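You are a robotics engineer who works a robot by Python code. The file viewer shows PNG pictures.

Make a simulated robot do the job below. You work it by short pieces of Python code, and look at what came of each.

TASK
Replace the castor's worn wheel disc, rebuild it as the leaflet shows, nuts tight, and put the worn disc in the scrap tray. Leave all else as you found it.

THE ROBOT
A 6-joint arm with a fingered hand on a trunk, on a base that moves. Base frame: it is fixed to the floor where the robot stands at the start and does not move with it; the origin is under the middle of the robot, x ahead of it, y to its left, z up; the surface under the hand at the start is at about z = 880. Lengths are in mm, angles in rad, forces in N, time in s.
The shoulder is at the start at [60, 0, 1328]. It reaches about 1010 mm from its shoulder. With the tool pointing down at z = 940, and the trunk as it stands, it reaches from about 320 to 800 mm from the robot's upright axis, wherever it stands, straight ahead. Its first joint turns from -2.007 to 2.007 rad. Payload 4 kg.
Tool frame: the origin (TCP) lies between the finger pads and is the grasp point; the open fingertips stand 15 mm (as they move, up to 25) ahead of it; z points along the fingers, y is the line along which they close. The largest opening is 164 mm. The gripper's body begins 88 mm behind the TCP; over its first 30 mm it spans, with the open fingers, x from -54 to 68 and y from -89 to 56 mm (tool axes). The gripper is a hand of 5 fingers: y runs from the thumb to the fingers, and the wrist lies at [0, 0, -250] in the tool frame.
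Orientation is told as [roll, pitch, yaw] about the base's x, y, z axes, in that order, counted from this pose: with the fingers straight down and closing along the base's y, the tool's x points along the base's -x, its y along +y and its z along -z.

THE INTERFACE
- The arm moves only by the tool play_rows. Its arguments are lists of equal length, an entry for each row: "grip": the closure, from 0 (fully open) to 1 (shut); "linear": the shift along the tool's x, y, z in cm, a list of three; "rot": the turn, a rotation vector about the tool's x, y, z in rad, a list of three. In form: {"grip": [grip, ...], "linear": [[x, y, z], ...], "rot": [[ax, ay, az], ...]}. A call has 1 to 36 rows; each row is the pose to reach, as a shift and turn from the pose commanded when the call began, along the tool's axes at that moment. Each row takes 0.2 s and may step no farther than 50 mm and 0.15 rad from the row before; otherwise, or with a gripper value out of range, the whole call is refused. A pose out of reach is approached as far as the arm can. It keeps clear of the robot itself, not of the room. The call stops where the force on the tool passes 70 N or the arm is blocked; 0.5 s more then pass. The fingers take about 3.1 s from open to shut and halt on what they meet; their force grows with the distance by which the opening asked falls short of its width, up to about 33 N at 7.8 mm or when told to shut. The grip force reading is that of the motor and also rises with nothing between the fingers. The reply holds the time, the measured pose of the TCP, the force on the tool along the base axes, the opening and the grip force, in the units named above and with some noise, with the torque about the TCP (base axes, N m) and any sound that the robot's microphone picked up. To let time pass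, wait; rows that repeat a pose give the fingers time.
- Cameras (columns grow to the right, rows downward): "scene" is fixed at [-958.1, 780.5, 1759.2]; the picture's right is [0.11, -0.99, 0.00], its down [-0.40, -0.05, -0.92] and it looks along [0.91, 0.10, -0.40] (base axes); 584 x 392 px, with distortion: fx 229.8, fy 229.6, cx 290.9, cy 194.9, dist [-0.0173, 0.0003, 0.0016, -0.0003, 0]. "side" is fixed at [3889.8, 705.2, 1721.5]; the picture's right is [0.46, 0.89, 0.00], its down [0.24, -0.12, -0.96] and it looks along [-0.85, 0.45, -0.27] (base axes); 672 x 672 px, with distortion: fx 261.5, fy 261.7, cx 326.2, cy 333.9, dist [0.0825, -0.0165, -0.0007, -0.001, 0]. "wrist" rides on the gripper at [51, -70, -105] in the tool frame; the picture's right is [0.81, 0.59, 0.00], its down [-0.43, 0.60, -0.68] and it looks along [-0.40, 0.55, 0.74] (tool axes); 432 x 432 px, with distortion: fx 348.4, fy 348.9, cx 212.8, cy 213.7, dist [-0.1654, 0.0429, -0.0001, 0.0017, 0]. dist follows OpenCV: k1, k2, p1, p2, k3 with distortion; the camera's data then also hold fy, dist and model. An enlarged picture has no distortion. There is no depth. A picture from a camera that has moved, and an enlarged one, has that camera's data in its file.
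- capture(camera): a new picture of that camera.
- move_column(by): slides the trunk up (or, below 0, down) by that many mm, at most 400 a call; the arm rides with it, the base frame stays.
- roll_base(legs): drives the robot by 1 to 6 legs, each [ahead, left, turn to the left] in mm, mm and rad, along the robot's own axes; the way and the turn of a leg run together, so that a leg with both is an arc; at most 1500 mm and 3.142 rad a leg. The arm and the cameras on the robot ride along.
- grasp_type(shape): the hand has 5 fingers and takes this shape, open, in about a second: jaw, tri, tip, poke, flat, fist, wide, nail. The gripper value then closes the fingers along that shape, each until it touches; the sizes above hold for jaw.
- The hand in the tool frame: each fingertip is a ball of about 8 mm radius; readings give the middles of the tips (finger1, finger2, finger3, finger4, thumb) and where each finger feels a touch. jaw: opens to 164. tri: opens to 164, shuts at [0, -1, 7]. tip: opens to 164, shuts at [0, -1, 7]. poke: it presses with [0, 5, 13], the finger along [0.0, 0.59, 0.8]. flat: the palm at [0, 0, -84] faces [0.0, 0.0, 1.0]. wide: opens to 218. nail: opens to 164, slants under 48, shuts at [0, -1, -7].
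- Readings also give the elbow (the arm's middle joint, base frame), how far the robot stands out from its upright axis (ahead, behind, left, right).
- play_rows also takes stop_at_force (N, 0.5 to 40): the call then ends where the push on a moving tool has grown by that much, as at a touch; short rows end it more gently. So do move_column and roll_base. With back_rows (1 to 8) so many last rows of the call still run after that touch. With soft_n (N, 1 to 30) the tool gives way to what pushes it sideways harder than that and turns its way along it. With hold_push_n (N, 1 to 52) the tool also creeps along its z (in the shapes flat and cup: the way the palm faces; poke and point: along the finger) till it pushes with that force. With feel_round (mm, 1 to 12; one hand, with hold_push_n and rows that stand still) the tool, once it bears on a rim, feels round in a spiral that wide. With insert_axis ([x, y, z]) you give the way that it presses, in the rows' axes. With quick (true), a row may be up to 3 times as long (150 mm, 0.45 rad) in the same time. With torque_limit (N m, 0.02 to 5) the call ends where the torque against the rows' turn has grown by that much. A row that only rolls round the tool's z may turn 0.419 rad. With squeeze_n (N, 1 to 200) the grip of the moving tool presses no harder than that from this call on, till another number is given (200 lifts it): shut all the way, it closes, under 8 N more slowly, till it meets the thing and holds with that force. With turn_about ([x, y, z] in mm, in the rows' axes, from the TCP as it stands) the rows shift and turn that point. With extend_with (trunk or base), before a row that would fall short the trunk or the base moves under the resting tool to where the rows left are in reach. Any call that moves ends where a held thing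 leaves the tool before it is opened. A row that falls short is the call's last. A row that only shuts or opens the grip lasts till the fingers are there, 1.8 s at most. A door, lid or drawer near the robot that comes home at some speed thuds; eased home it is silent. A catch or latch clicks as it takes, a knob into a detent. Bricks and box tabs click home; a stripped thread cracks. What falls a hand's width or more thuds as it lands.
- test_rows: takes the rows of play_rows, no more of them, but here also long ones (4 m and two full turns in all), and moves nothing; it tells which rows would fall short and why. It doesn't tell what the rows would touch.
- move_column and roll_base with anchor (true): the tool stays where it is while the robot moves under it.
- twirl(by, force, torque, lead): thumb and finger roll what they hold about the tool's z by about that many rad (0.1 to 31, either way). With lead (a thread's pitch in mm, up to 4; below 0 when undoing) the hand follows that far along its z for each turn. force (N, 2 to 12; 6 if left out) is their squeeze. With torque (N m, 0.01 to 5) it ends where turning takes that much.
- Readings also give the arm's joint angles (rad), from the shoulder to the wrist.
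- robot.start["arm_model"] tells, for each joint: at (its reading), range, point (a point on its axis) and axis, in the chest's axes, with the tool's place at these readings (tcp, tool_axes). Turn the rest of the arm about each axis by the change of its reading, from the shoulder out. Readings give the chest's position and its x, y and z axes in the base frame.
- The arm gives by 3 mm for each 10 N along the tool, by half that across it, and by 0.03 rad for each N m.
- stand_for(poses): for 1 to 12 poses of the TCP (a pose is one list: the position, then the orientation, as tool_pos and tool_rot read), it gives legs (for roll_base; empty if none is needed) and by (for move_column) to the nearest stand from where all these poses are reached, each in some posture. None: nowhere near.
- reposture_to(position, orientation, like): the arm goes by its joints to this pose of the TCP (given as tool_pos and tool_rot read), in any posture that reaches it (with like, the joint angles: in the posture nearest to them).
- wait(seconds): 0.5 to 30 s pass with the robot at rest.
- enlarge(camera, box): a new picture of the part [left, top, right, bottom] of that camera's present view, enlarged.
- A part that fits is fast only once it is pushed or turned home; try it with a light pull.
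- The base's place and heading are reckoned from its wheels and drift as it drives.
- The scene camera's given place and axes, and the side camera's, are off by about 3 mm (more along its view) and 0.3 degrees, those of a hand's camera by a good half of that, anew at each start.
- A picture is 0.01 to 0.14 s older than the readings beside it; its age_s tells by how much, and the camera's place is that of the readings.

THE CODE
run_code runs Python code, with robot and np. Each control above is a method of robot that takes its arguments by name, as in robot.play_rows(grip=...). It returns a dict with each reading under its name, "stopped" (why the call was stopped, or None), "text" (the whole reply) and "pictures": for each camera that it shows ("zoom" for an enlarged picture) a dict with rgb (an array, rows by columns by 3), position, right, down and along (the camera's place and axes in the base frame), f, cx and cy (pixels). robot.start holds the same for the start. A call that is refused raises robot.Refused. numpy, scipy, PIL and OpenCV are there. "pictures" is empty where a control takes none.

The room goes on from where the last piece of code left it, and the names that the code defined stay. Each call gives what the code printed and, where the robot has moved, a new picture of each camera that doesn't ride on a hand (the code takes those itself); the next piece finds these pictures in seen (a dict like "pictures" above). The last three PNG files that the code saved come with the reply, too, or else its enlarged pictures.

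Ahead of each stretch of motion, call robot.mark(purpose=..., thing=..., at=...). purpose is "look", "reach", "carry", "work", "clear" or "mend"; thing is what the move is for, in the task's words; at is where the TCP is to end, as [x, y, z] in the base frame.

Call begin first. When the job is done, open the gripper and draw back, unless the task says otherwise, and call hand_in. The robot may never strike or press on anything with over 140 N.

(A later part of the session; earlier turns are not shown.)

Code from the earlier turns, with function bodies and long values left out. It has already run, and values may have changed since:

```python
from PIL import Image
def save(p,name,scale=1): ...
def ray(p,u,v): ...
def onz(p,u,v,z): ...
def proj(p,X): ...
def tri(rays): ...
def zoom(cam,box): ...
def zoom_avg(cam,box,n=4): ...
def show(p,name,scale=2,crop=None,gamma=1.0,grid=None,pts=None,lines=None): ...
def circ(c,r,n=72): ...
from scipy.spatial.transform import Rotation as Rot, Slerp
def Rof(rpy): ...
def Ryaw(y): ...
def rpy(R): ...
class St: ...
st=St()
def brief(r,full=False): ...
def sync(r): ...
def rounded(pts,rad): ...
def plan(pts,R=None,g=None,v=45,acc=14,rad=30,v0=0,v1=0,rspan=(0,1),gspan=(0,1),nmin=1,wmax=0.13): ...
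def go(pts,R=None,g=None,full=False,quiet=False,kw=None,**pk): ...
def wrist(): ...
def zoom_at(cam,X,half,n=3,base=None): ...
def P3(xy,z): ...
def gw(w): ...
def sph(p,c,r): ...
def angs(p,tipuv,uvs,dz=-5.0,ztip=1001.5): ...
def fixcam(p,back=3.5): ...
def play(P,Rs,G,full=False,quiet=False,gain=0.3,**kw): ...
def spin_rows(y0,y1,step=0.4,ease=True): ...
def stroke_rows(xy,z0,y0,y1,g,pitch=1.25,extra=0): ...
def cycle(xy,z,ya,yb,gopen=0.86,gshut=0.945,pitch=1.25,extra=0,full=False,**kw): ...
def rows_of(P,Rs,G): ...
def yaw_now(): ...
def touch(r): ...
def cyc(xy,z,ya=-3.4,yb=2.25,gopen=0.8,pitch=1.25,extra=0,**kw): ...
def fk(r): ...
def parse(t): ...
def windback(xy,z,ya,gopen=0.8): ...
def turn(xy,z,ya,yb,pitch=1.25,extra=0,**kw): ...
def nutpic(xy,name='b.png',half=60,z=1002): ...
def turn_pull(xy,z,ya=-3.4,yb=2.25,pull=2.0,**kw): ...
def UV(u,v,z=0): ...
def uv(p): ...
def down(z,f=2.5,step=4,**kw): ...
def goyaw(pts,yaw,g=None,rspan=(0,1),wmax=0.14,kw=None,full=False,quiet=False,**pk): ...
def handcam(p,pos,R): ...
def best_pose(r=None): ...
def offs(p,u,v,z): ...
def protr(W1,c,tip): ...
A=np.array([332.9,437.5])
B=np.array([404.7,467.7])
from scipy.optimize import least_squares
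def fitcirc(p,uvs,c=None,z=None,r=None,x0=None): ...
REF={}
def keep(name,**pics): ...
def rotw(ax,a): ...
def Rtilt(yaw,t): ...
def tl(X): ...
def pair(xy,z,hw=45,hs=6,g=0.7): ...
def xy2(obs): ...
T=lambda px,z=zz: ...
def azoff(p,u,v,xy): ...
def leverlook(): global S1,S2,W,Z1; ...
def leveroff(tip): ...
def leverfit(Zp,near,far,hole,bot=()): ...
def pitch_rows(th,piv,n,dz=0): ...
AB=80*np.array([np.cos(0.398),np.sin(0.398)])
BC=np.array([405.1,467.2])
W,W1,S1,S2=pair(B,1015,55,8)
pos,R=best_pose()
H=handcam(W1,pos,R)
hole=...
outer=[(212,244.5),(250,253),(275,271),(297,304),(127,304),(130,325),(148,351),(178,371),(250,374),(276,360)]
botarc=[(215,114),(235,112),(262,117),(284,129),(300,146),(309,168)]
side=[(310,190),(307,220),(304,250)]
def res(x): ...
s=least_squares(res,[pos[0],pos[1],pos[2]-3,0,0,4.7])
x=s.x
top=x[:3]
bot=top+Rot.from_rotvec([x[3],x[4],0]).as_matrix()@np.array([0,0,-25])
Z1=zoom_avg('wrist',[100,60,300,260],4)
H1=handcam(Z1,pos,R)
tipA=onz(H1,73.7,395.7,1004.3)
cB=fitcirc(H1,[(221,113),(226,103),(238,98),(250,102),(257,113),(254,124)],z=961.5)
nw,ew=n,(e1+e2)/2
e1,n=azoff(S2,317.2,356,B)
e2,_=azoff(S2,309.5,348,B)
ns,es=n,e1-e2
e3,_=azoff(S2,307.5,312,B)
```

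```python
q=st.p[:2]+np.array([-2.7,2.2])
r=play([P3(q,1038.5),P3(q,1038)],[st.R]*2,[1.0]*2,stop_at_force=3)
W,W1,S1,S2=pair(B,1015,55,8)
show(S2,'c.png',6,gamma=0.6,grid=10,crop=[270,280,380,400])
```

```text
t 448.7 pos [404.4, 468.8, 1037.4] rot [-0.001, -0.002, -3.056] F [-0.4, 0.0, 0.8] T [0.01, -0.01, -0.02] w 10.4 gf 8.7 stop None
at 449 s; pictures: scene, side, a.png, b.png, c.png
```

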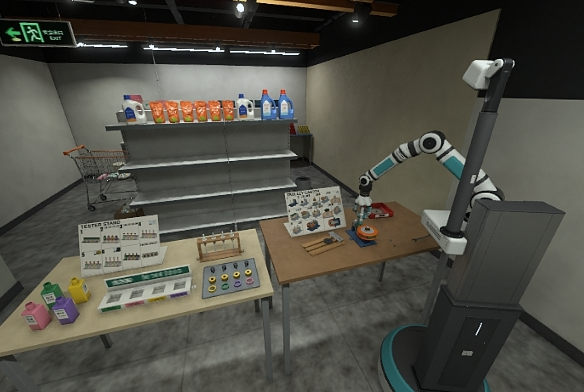

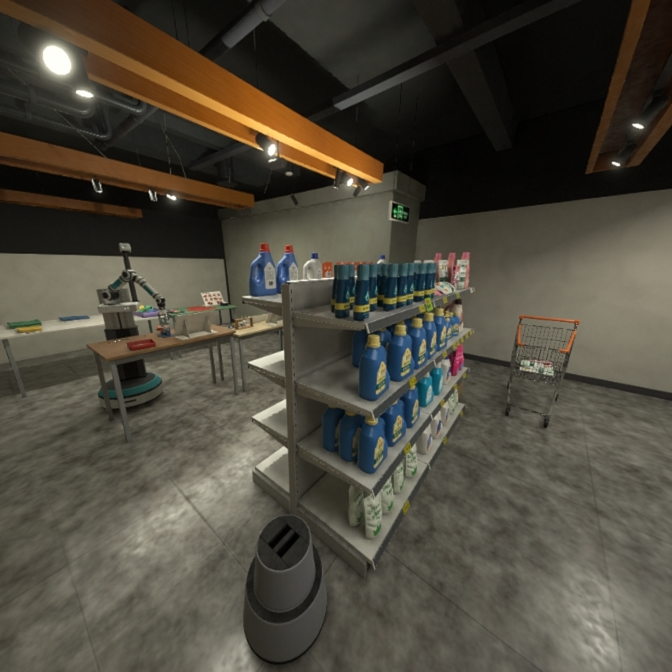

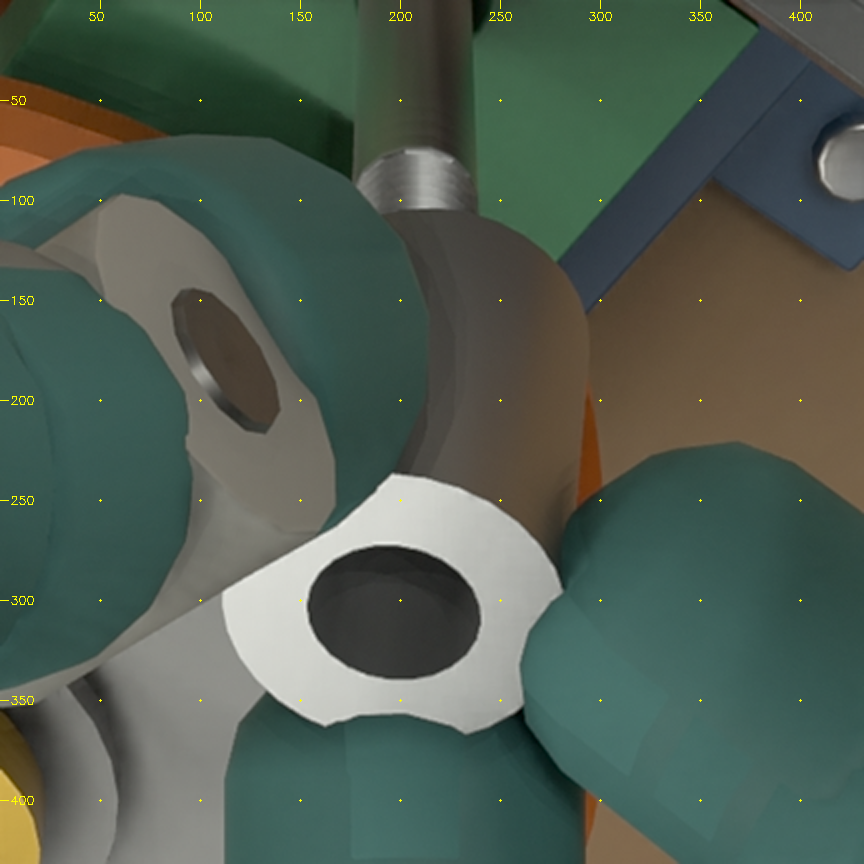

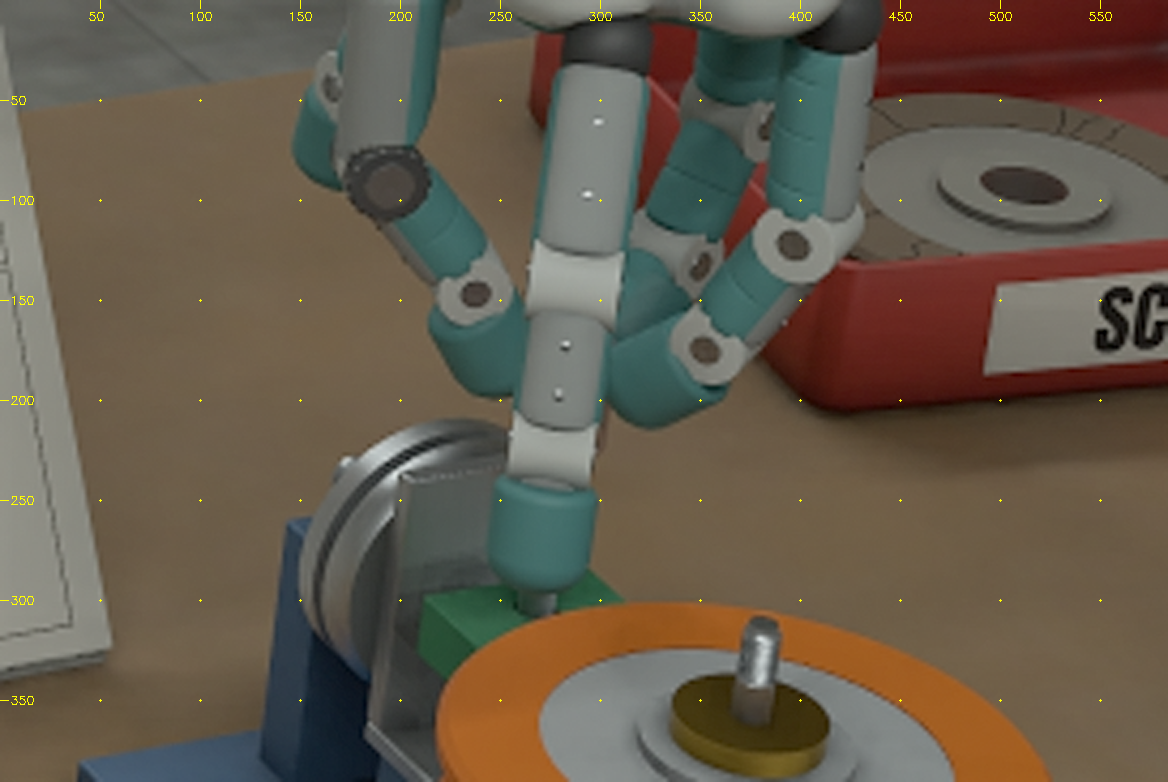

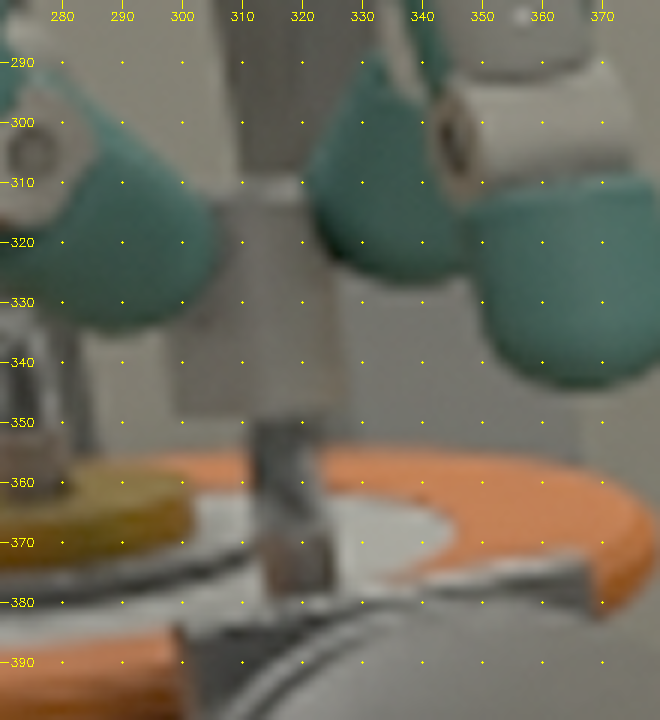

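```python
q=st.p[:2]+np.array([-0.7,1.3]); d=np.array([2.3,-1.6])
P=[P3(q,1037),P3(q,1035),P3(q,1033),P3(q,1031),P3(q+0.2*d,1028.5),P3(q+0.5*d,1026),P3(q+0.8*d,1023),P3(q+d,1020)]
r=play(P,[st.R]*len(P),[1.0]*len(P),stop_at_force=2.5,full=True)
W,W1,S1,S2=pair(B,1010,55,8)
show(S2,'c.png',6,gamma=0.6,grid=10,crop=[270,280,380,400])
```

```text
t: 450.7
tool_pos: [404.3, 470.1, 1019.5]
tool_rot: [-0.001, -0.002, -3.054]
ft_force: [0.6, -0.9, -1.1]
ft_torque: [0.02, 0.0, 0.0]
width: 9.7
grasp_force: 8.3
shape: tri
fingertips: [[89.0, -28.8, 5.0], [8.7, 11.8, 6.3], [-8.9, 12.7, 7.1], [-88.9, -28.8, 5.1], [-0.1, -12.0, 6.6]]
touch: [-, [4.2, 7.9, 6.9], [-4.7, 9.4, 6.9], -, [-0.1, -7.0, 7.0]]
joint angles: [-0.935, 0.798, 0.0, 1.613, 0.003, 0.73, 2.417]
elbow: [226.9, 227.2, 1546.6]
joints allow a turn about the tool's z of: [0.524, -5.411]
trunk travel left (down, up): [-856.0, 134.0]
robot x, y, heading: [2.8, -1.3, 0.004]
stands out: [503.0, 308.0, 570.0, 308.0]
chest position: [1.8, 4.5, 1327.8]
chest axes: [[1.0, 0.0, -0.0011], [0.0, 1.0, -0.0028], [0.0011, 0.0028, 1.0]]
at 451 s; pictures: scene, side, a.png, b.png, c.png
```

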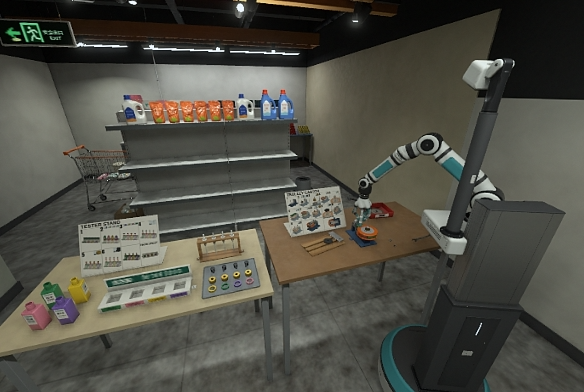

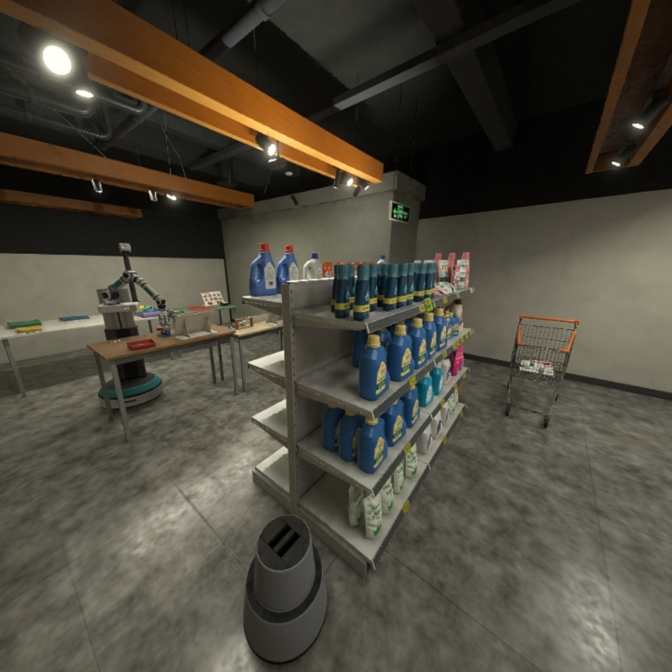

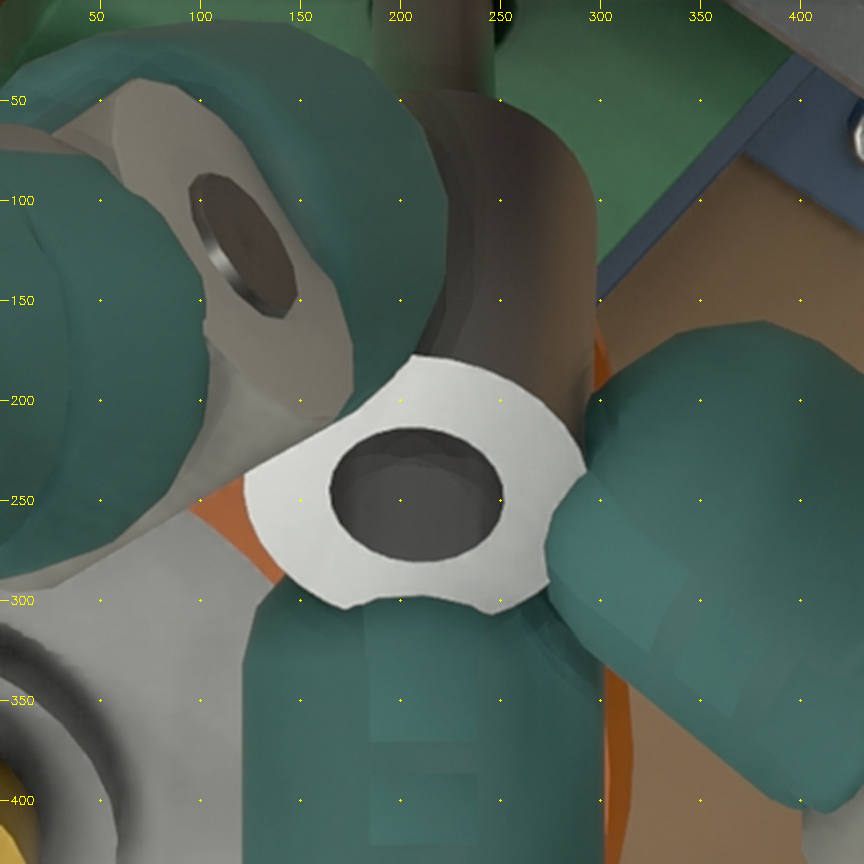

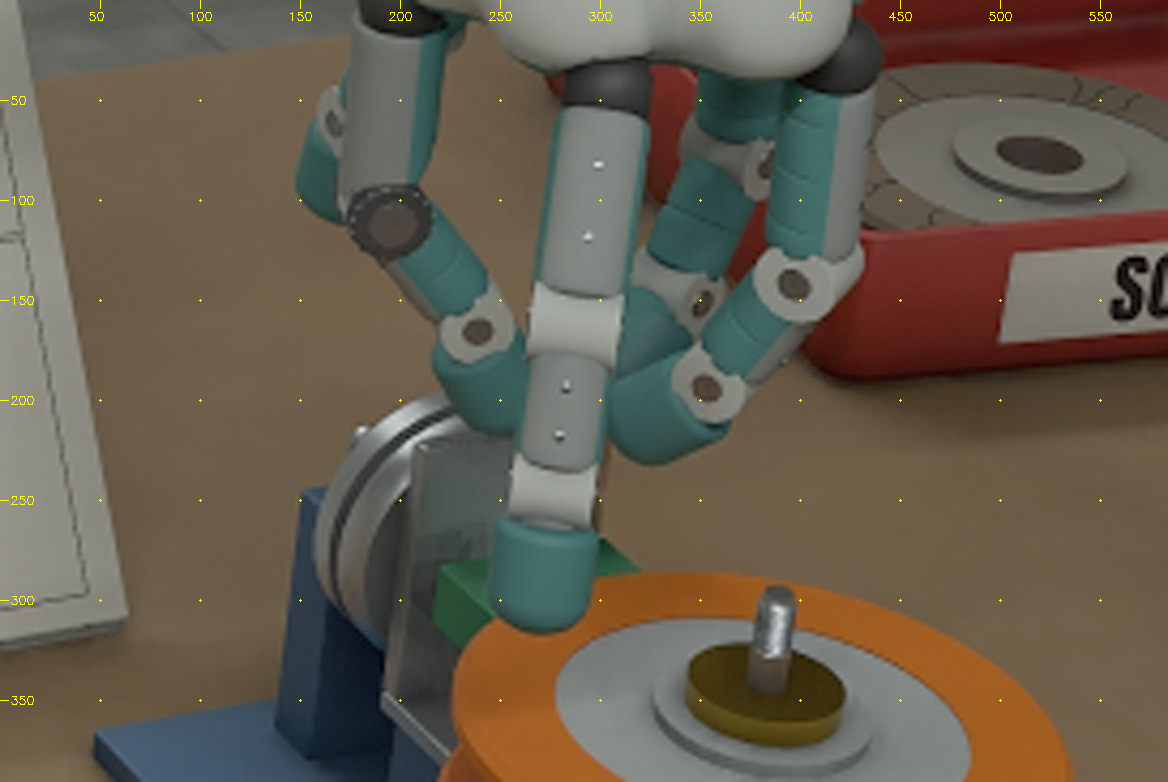

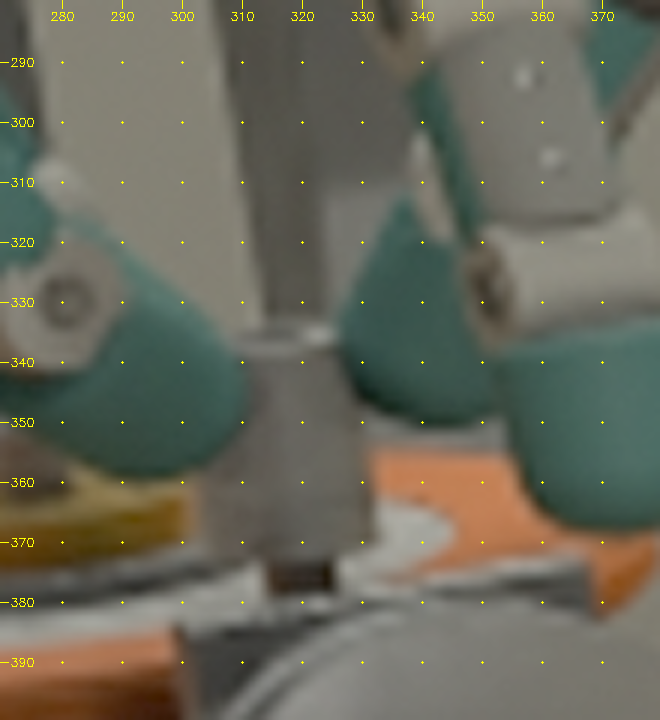

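```python
q=st.p[:2]+np.array([0.5,-0.6])
P=[P3(q,z) for z in [1016,1011,1006,1001,997,994.5,992.5,991]]
r=play(P,[st.R]*len(P),[1.0]*len(P),stop_at_force=3.5,full=True)
W=wrist(); show(W,'a.png',2,gamma=0.7); show(REF['sleeve_seated']['w'],'b.png',2,gamma=0.7)
W1=zoom_at('wrist',P3(B,990),55,base=W); show(W1,'c.png',2,gamma=0.7)
```

```text
t: 452.9
tool_pos: [406.2, 468.2, 993.9]
tool_rot: [-0.002, -0.002, -3.056]
ft_force: [-0.4, 0.8, 1.2]
ft_torque: [0.03, 0.06, -0.01]
width: 10.6
grasp_force: 11.8
shape: tri
fingertips: [[89.0, -28.8, 5.0], [8.2, 11.9, 6.1], [-8.9, 12.7, 7.1], [-88.9, -28.8, 5.1], [-0.1, -12.0, 6.6]]
touch: [-, [4.2, 6.7, 5.3], [-4.7, 8.7, 6.9], -, [0.2, -6.4, 7.2]]
joint angles: [-0.932, 0.85, 0.0, 1.6, 0.005, 0.689, 2.412]
elbow: [233.5, 234.5, 1533.3]
joints allow a turn about the tool's z of: [0.524, -5.411]
trunk travel left (down, up): [-856.0, 134.0]
robot x, y, heading: [2.8, -1.3, 0.004]
stands out: [504.0, 308.0, 569.0, 308.0]
chest position: [1.7, 4.6, 1327.8]
chest axes: [[1.0, 0.0, -0.0009], [0.0, 1.0, -0.0029], [0.0009, 0.0029, 1.0]]
stopped in row 8: the force on the tool changed by as much as was asked; the commanded pose now lies on the row's line, as far along as the tool got
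at 453 s; pictures: scene, side, a.png, b.png, c.png
```

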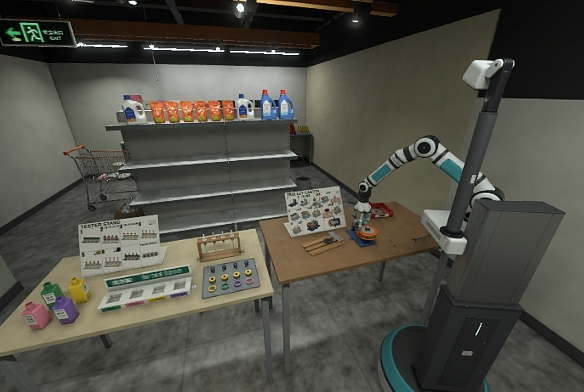

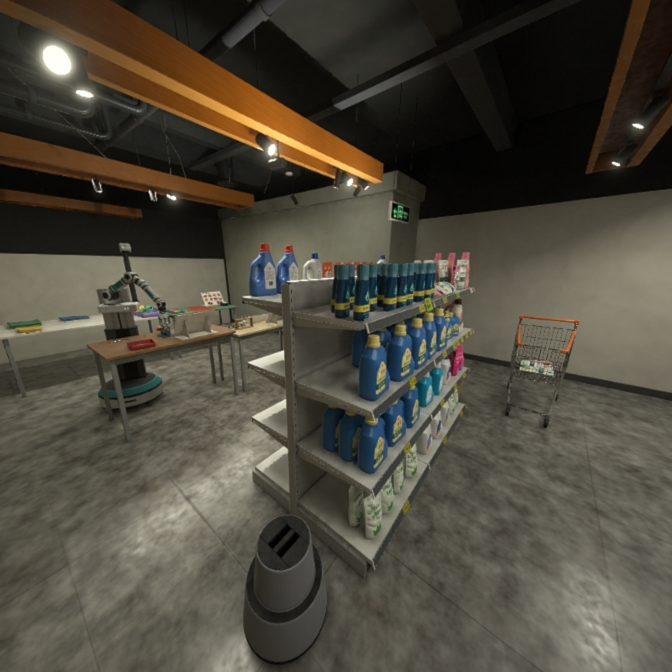

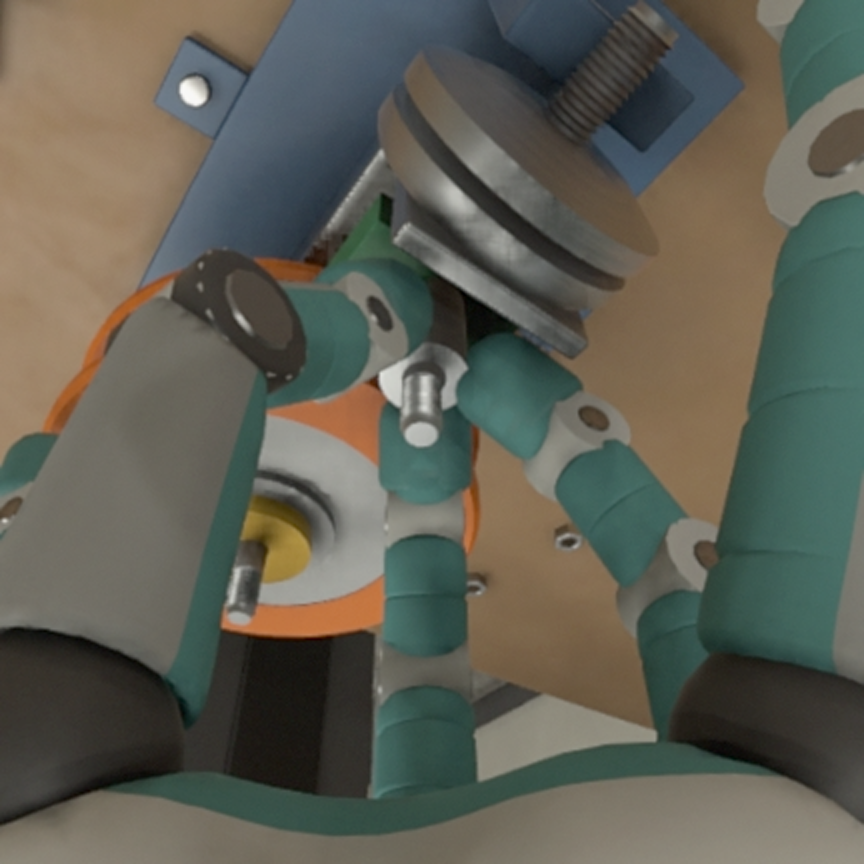

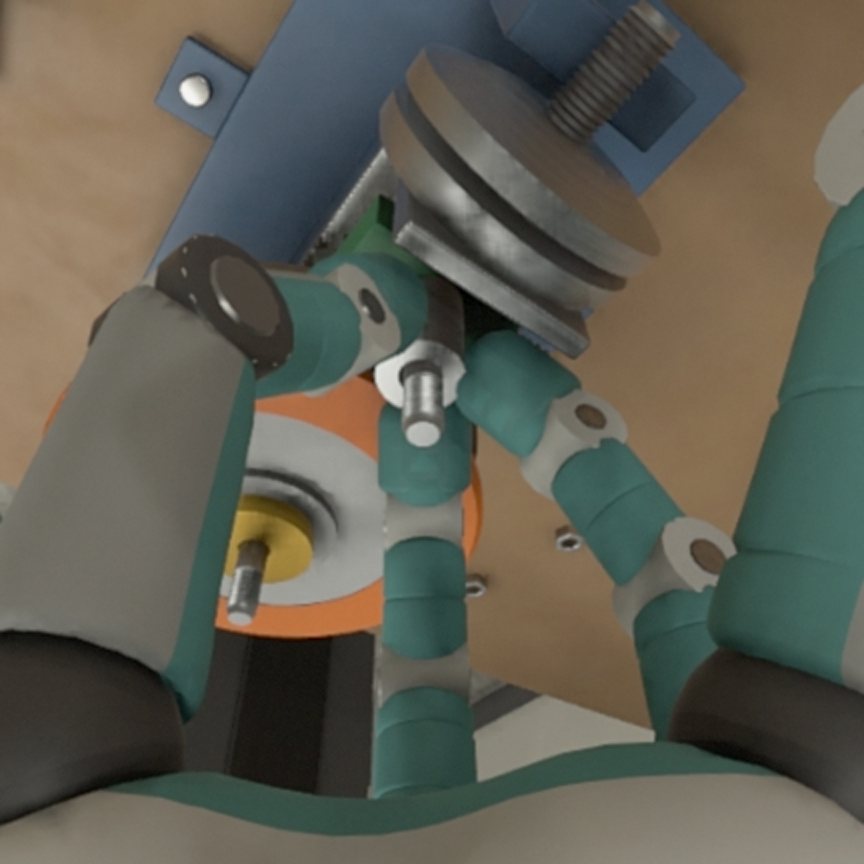

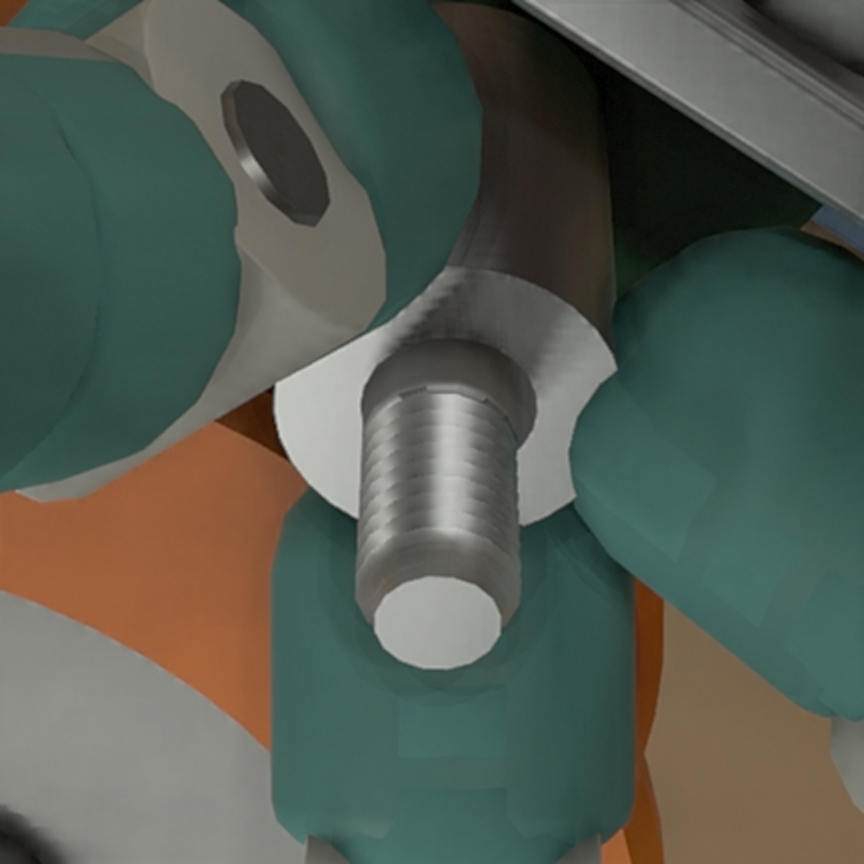

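```python
robot.mark(purpose='clear',thing='upper grey sleeve',at=P3(st.p,1048).tolist())
r=play([st.p.copy()]*2,[st.R]*2,[gw(27)]*2,gain=0)
WS=REF['washer_rest_open']['cmd'][:2]
robot.mark(purpose='reach',thing='black washer',at=P3(WS,904.4).tolist())
P,Rs,G=plan([P3(st.p,1052),P3(WS,1040),P3(WS,928)],Ryaw(-2.822),gw(70),v=36,acc=10,rad=28,rspan=(0.3,0.9))
G=[gw(27) if p_[2]<1012 and k<len(P)/2 else gw(70) for k,p_ in enumerate(P)]
r=play(P,Rs,G,full=True)
W=wrist(); show(fixcam(W),'a.png',2,gamma=0.7,grid=50,pts=[P3(WS,899)])
ims=[np.asarray(REF[k]['w']['rgb']) for k in ['washer_seated','washer_up','washer_rest_open']]
Image.fromarray(np.hstack(ims)).save('b.png')
for k in ['washer_seated','washer_up','washer_rest','washer_rest_open']: print(k,REF[k]['cmd'].round(1),REF[k]['read']['tool_pos'],REF[k]['read']['tool_rot'],REF[k]['read']['width'],REF[k]['read']['grasp_force'],list(REF[k].keys()))
S1=zoom_at('scene',P3([330,570],930),25); show(S1,'c.png',2,gamma=0.7)
```

```text
t 454.6 pos [404.6, 466.9, 991.4] rot [-0.001, -0.002, -3.054] F [0.1, -1.1, 1.3] T [0.05, 0.0, 0.0] w 27.9 gf 0.1 stop None
t: 458.1
tool_pos: [296.7, 678.9, 925.4]
tool_rot: [0.004, -0.002, -2.825]
ft_force: [-0.3, 0.3, -0.2]
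ft_torque: [0.03, -0.04, 0.0]
width: 70.8
grasp_force: 0.0
shape: tri
fingertips: [[111.3, -35.1, -10.4], [25.7, 33.6, 5.5], [-25.4, 35.1, 5.3], [-113.0, -36.1, -11.0], [-0.4, -42.6, 5.2]]
joint angles: [-1.234, 1.363, 0.0, 0.773, 0.0, 1.004, 2.489]
elbow: [177.6, 335.5, 1364.1]
joints allow a turn about the tool's z of: [0.524, -5.411]
trunk travel left (down, up): [-856.0, 134.0]
robot x, y, heading: [2.8, -1.3, 0.004]
stands out: [406.0, 308.0, 790.0, 308.0]
chest position: [1.3, 3.8, 1327.6]
chest axes: [[1.0, 0.0, -0.0006], [0.0, 1.0, -0.0036], [0.0006, 0.0036, 1.0]]
washer_seated [331.7 436.5 994. ] [332.0, 435.7, 993.8] [0.0, 0.004, -2.303] 54.4 6.6 ['cmd', 'R', 'read', 'pos', 'c', 'w']
washer_up [ 331.7  436.5 1018. ] [332.0, 436.8, 1019.5] [0.0, 0.004, -2.303] 52.6 8.4 ['cmd', 'R', 'read', 'pos', 'c', 'w']
washer_rest [296.3 679.  904.4] [296.6, 680.5, 904.4] [-0.001, -0.001, -2.822] 53.3 8.1 ['cmd', 'R', 'read', 'pos', 'w']
washer_rest_open [296.3 679.  904.4] [296.7, 680.3, 904.1] [0.001, -0.001, -2.822] 65.5 0.0 ['cmd', 'R', 'read', 'pos', 'w']
at 458 s; pictures: scene, side, a.png, b.png, c.png
```

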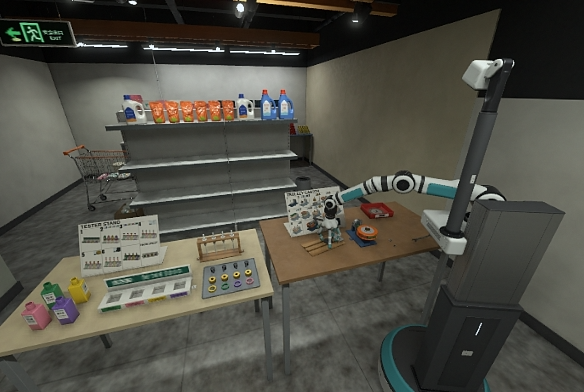

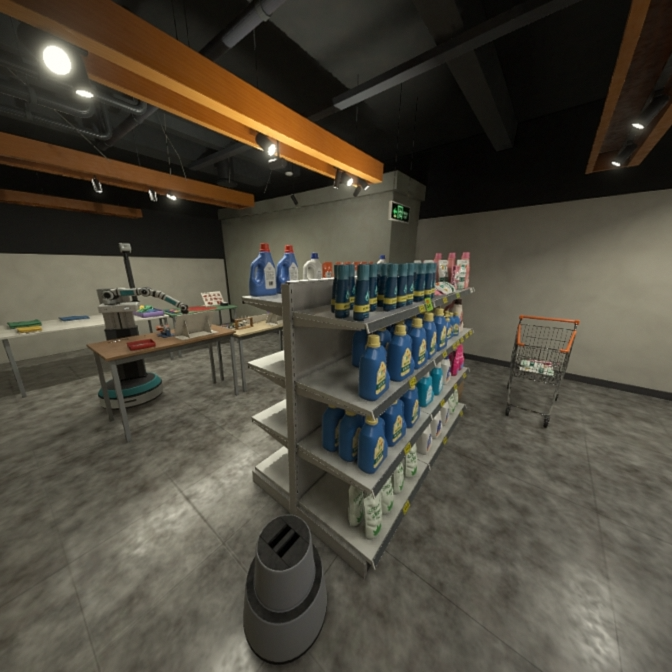

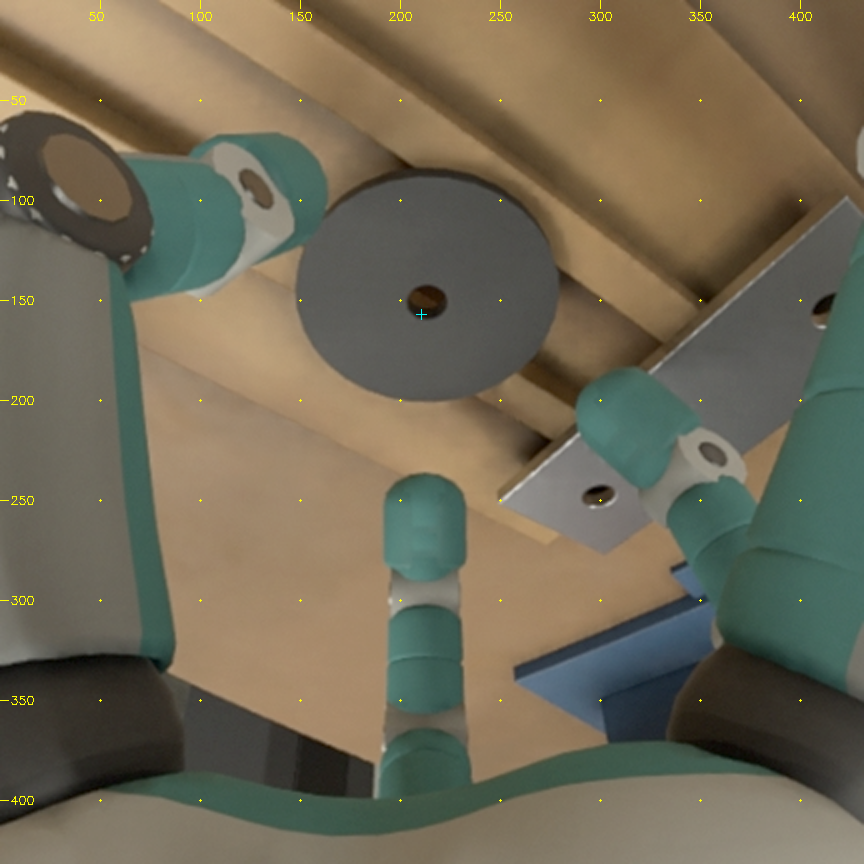

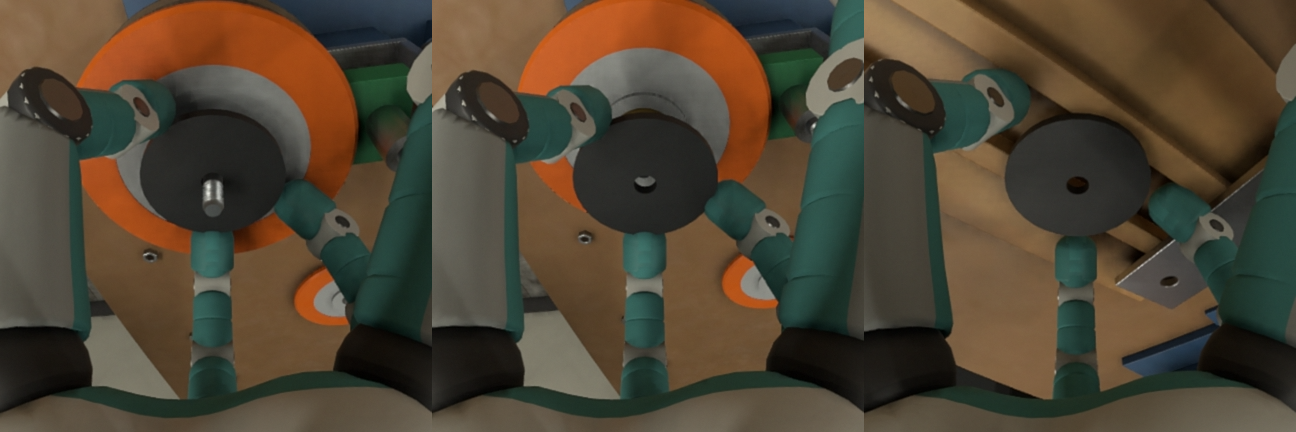

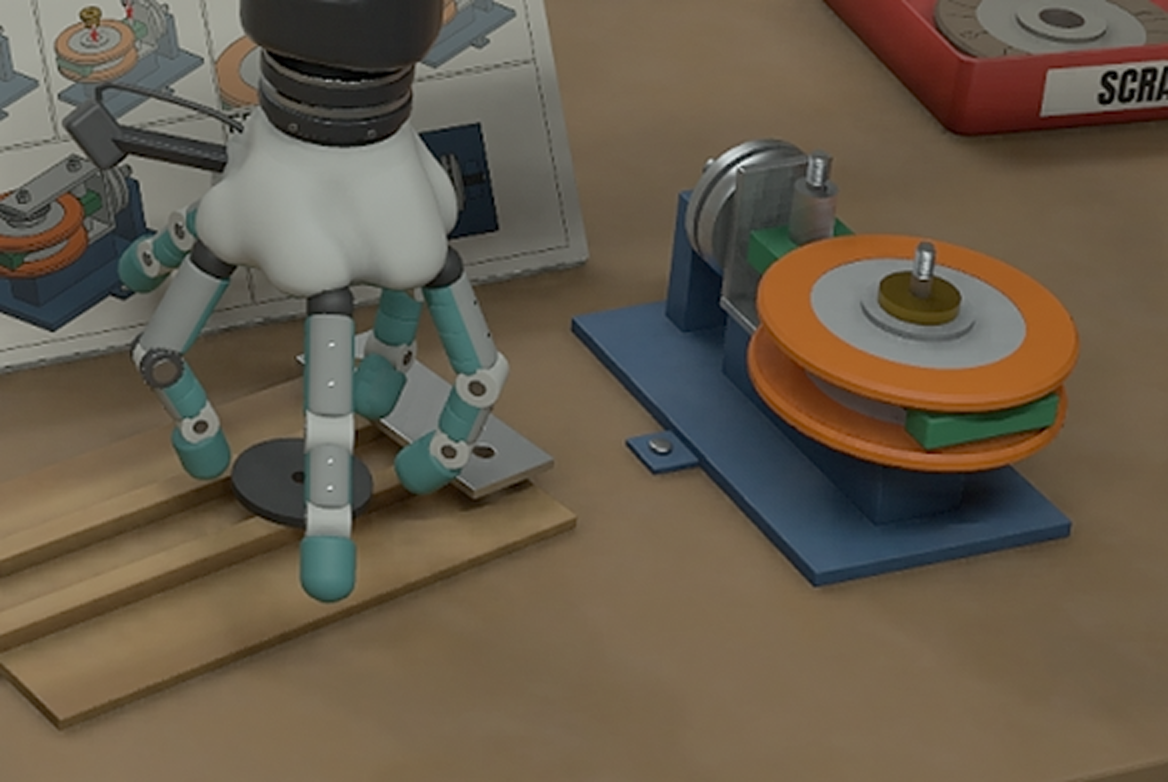

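```python
o=offs(W,213.3,151,898.2); print(o,st.p)
o0=onz(handcam(REF['washer_rest_open']['w'],REF['washer_rest_open']['pos'],REF['washer_rest_open']['R']),213.3,184.5,898.2)-REF['washer_rest_open']['pos']; print(o0)
q=st.p[:2]+0.7*o
P=[P3(q,z) for z in [922,916,911,907.5,905]]
r=play(P,[st.R]*len(P),[gw(67)]*len(P),stop_at_force=3)
r=play([st.p.copy()]*2,[st.R]*2,[1.0]*2,squeeze_n=10,full=True)
W=wrist(); show(fixcam(W),'a.png',2,gamma=0.7,grid=50); show(REF['washer_rest']['w'],'b.png',2,gamma=0.7,grid=50)
```

```text
[0.9  1.96] [296.44700248 678.97793475 927.22      ]
[ 0.0987519  -0.41742586 -6.20375366]
t 459.8 pos [297.2, 679.9, 903.9] rot [0.004, -0.002, -2.825] F [-0.5, 0.1, -0.6] T [-0.03, 0.01, 0.01] w 66.5 gf 0.0 stop None
t: 461.1
tool_pos: [297.3, 679.9, 903.8]
tool_rot: [0.004, -0.002, -2.825]
ft_force: [-1.0, -0.5, -0.6]
mean force: [0.34, 0.06, 0.2]
ft_torque: [-0.04, 0.01, -0.04]
width: 52.5
grasp_force: 10.2
shape: tri
fingertips: [[106.1, -34.8, -5.1], [20.1, 27.2, 6.8], [-19.9, 27.2, 6.2], [-105.9, -34.1, -4.8], [-0.4, -35.3, 5.6]]
touch: [-, [17.5, 22.2, 7.2], [-16.0, 21.7, 6.9], -, [0.4, -29.0, 6.5]]
joint angles: [-1.234, 1.428, 0.0, 0.707, 0.0, 1.007, 2.489]
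elbow: [176.3, 333.5, 1339.9]
joints allow a turn about the tool's z of: [0.524, -5.411]
trunk travel left (down, up): [-856.0, 134.0]
robot x, y, heading: [2.8, -1.3, 0.004]
stands out: [401.0, 308.0, 792.0, 308.0]
chest position: [1.3, 3.8, 1327.6]
chest axes: [[1.0, 0.0, -0.0006], [0.0, 1.0, -0.0036], [0.0006, 0.0036, 1.0]]
at 461 s; pictures: scene, side, a.png, b.png
```

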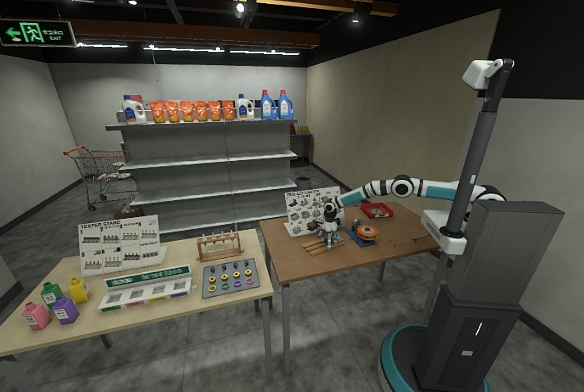

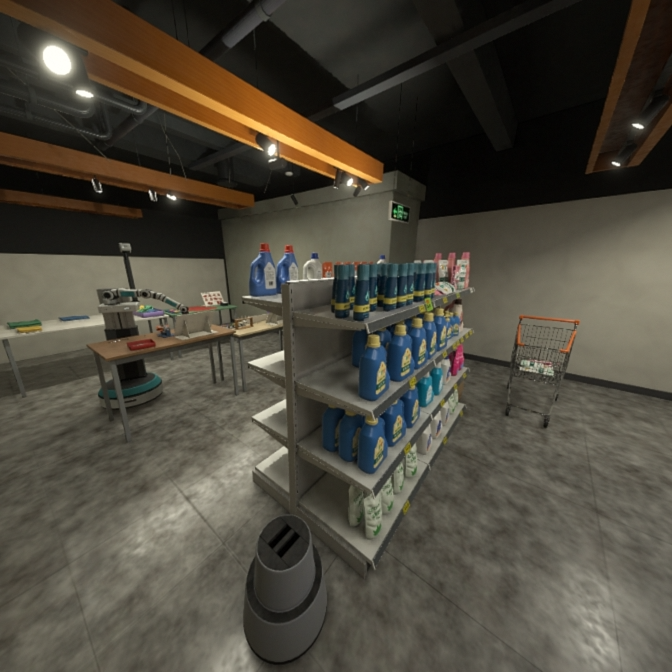

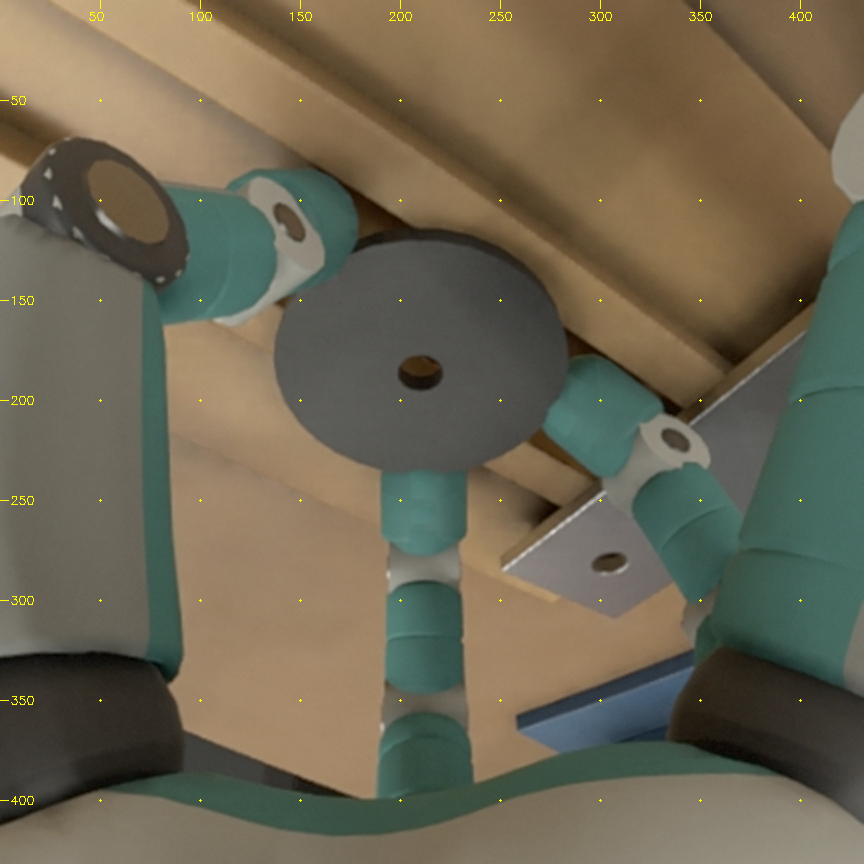

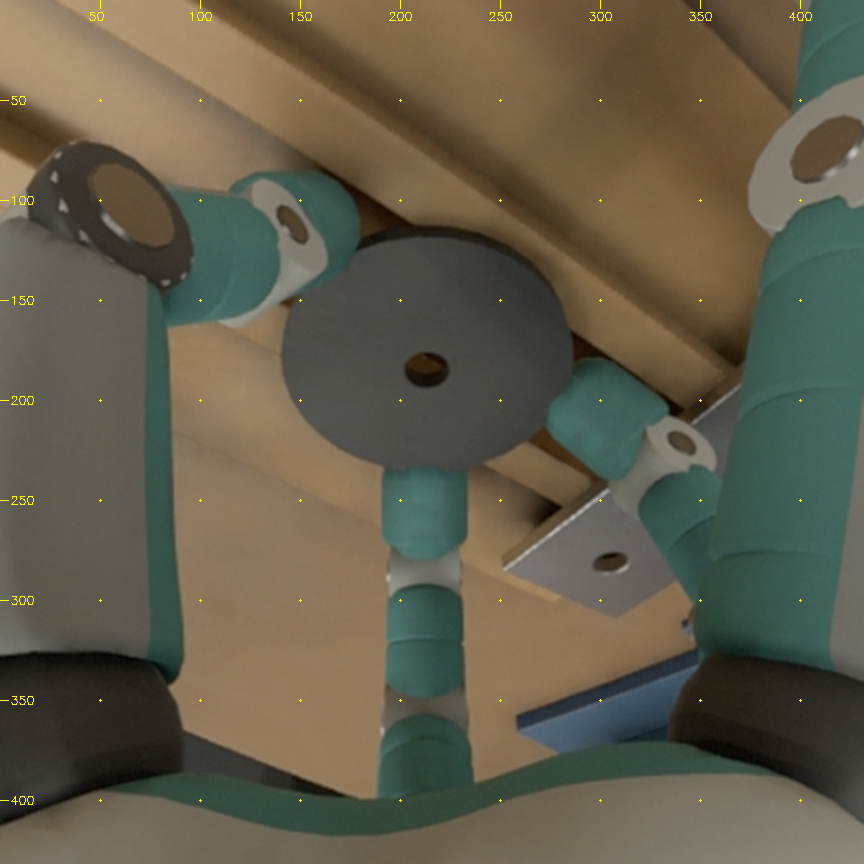

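```python
robot.mark(purpose='carry',thing='black washer',at=[332.5,436.3,994])
AC=np.array([333.2,435.8])
r=go([P3(st.p,1050),P3(AC,1050),P3(AC,1019)],Ryaw(-2.3),1.0,rad=35,v=38,acc=11,rspan=(0.3,0.9),full=True)
W,W1,S1,S2=pair(A,1008,45,8)
```

```text
t: 464.4
tool_pos: [332.8, 435.0, 1019.3]
tool_rot: [0.003, 0.0, -2.299]
ft_force: [0.1, -0.4, -0.9]
ft_torque: [-0.04, -0.02, -0.03]
width: 52.2
grasp_force: 9.8
shape: tri
fingertips: [[89.2, -28.8, 5.2], [19.9, 25.7, 7.0], [-19.9, 25.3, 6.0], [-89.2, -29.2, 4.6], [-0.4, -35.3, 5.6]]
touch: [-, [17.1, 21.3, 7.0], [-15.8, 21.5, 5.5], -, [0.0, -29.9, 6.1]]
joint angles: [-1.009, 0.67, 0.0, 1.869, -0.003, 0.6, 1.742]
elbow: [193.2, 215.4, 1583.7]
joints allow a turn about the tool's z of: [1.222, -4.712]
trunk travel left (down, up): [-856.0, 134.0]
robot x, y, heading: [2.8, -1.3, 0.004]
stands out: [407.0, 308.0, 551.0, 308.0]
chest position: [0.1, 3.3, 1326.3]
chest axes: [[1.0, 0.0, -0.0007], [0.0, 1.0, -0.0026], [0.0007, 0.0026, 1.0]]
at 464 s; pictures: scene, side, a.png, b.png, c.png
```

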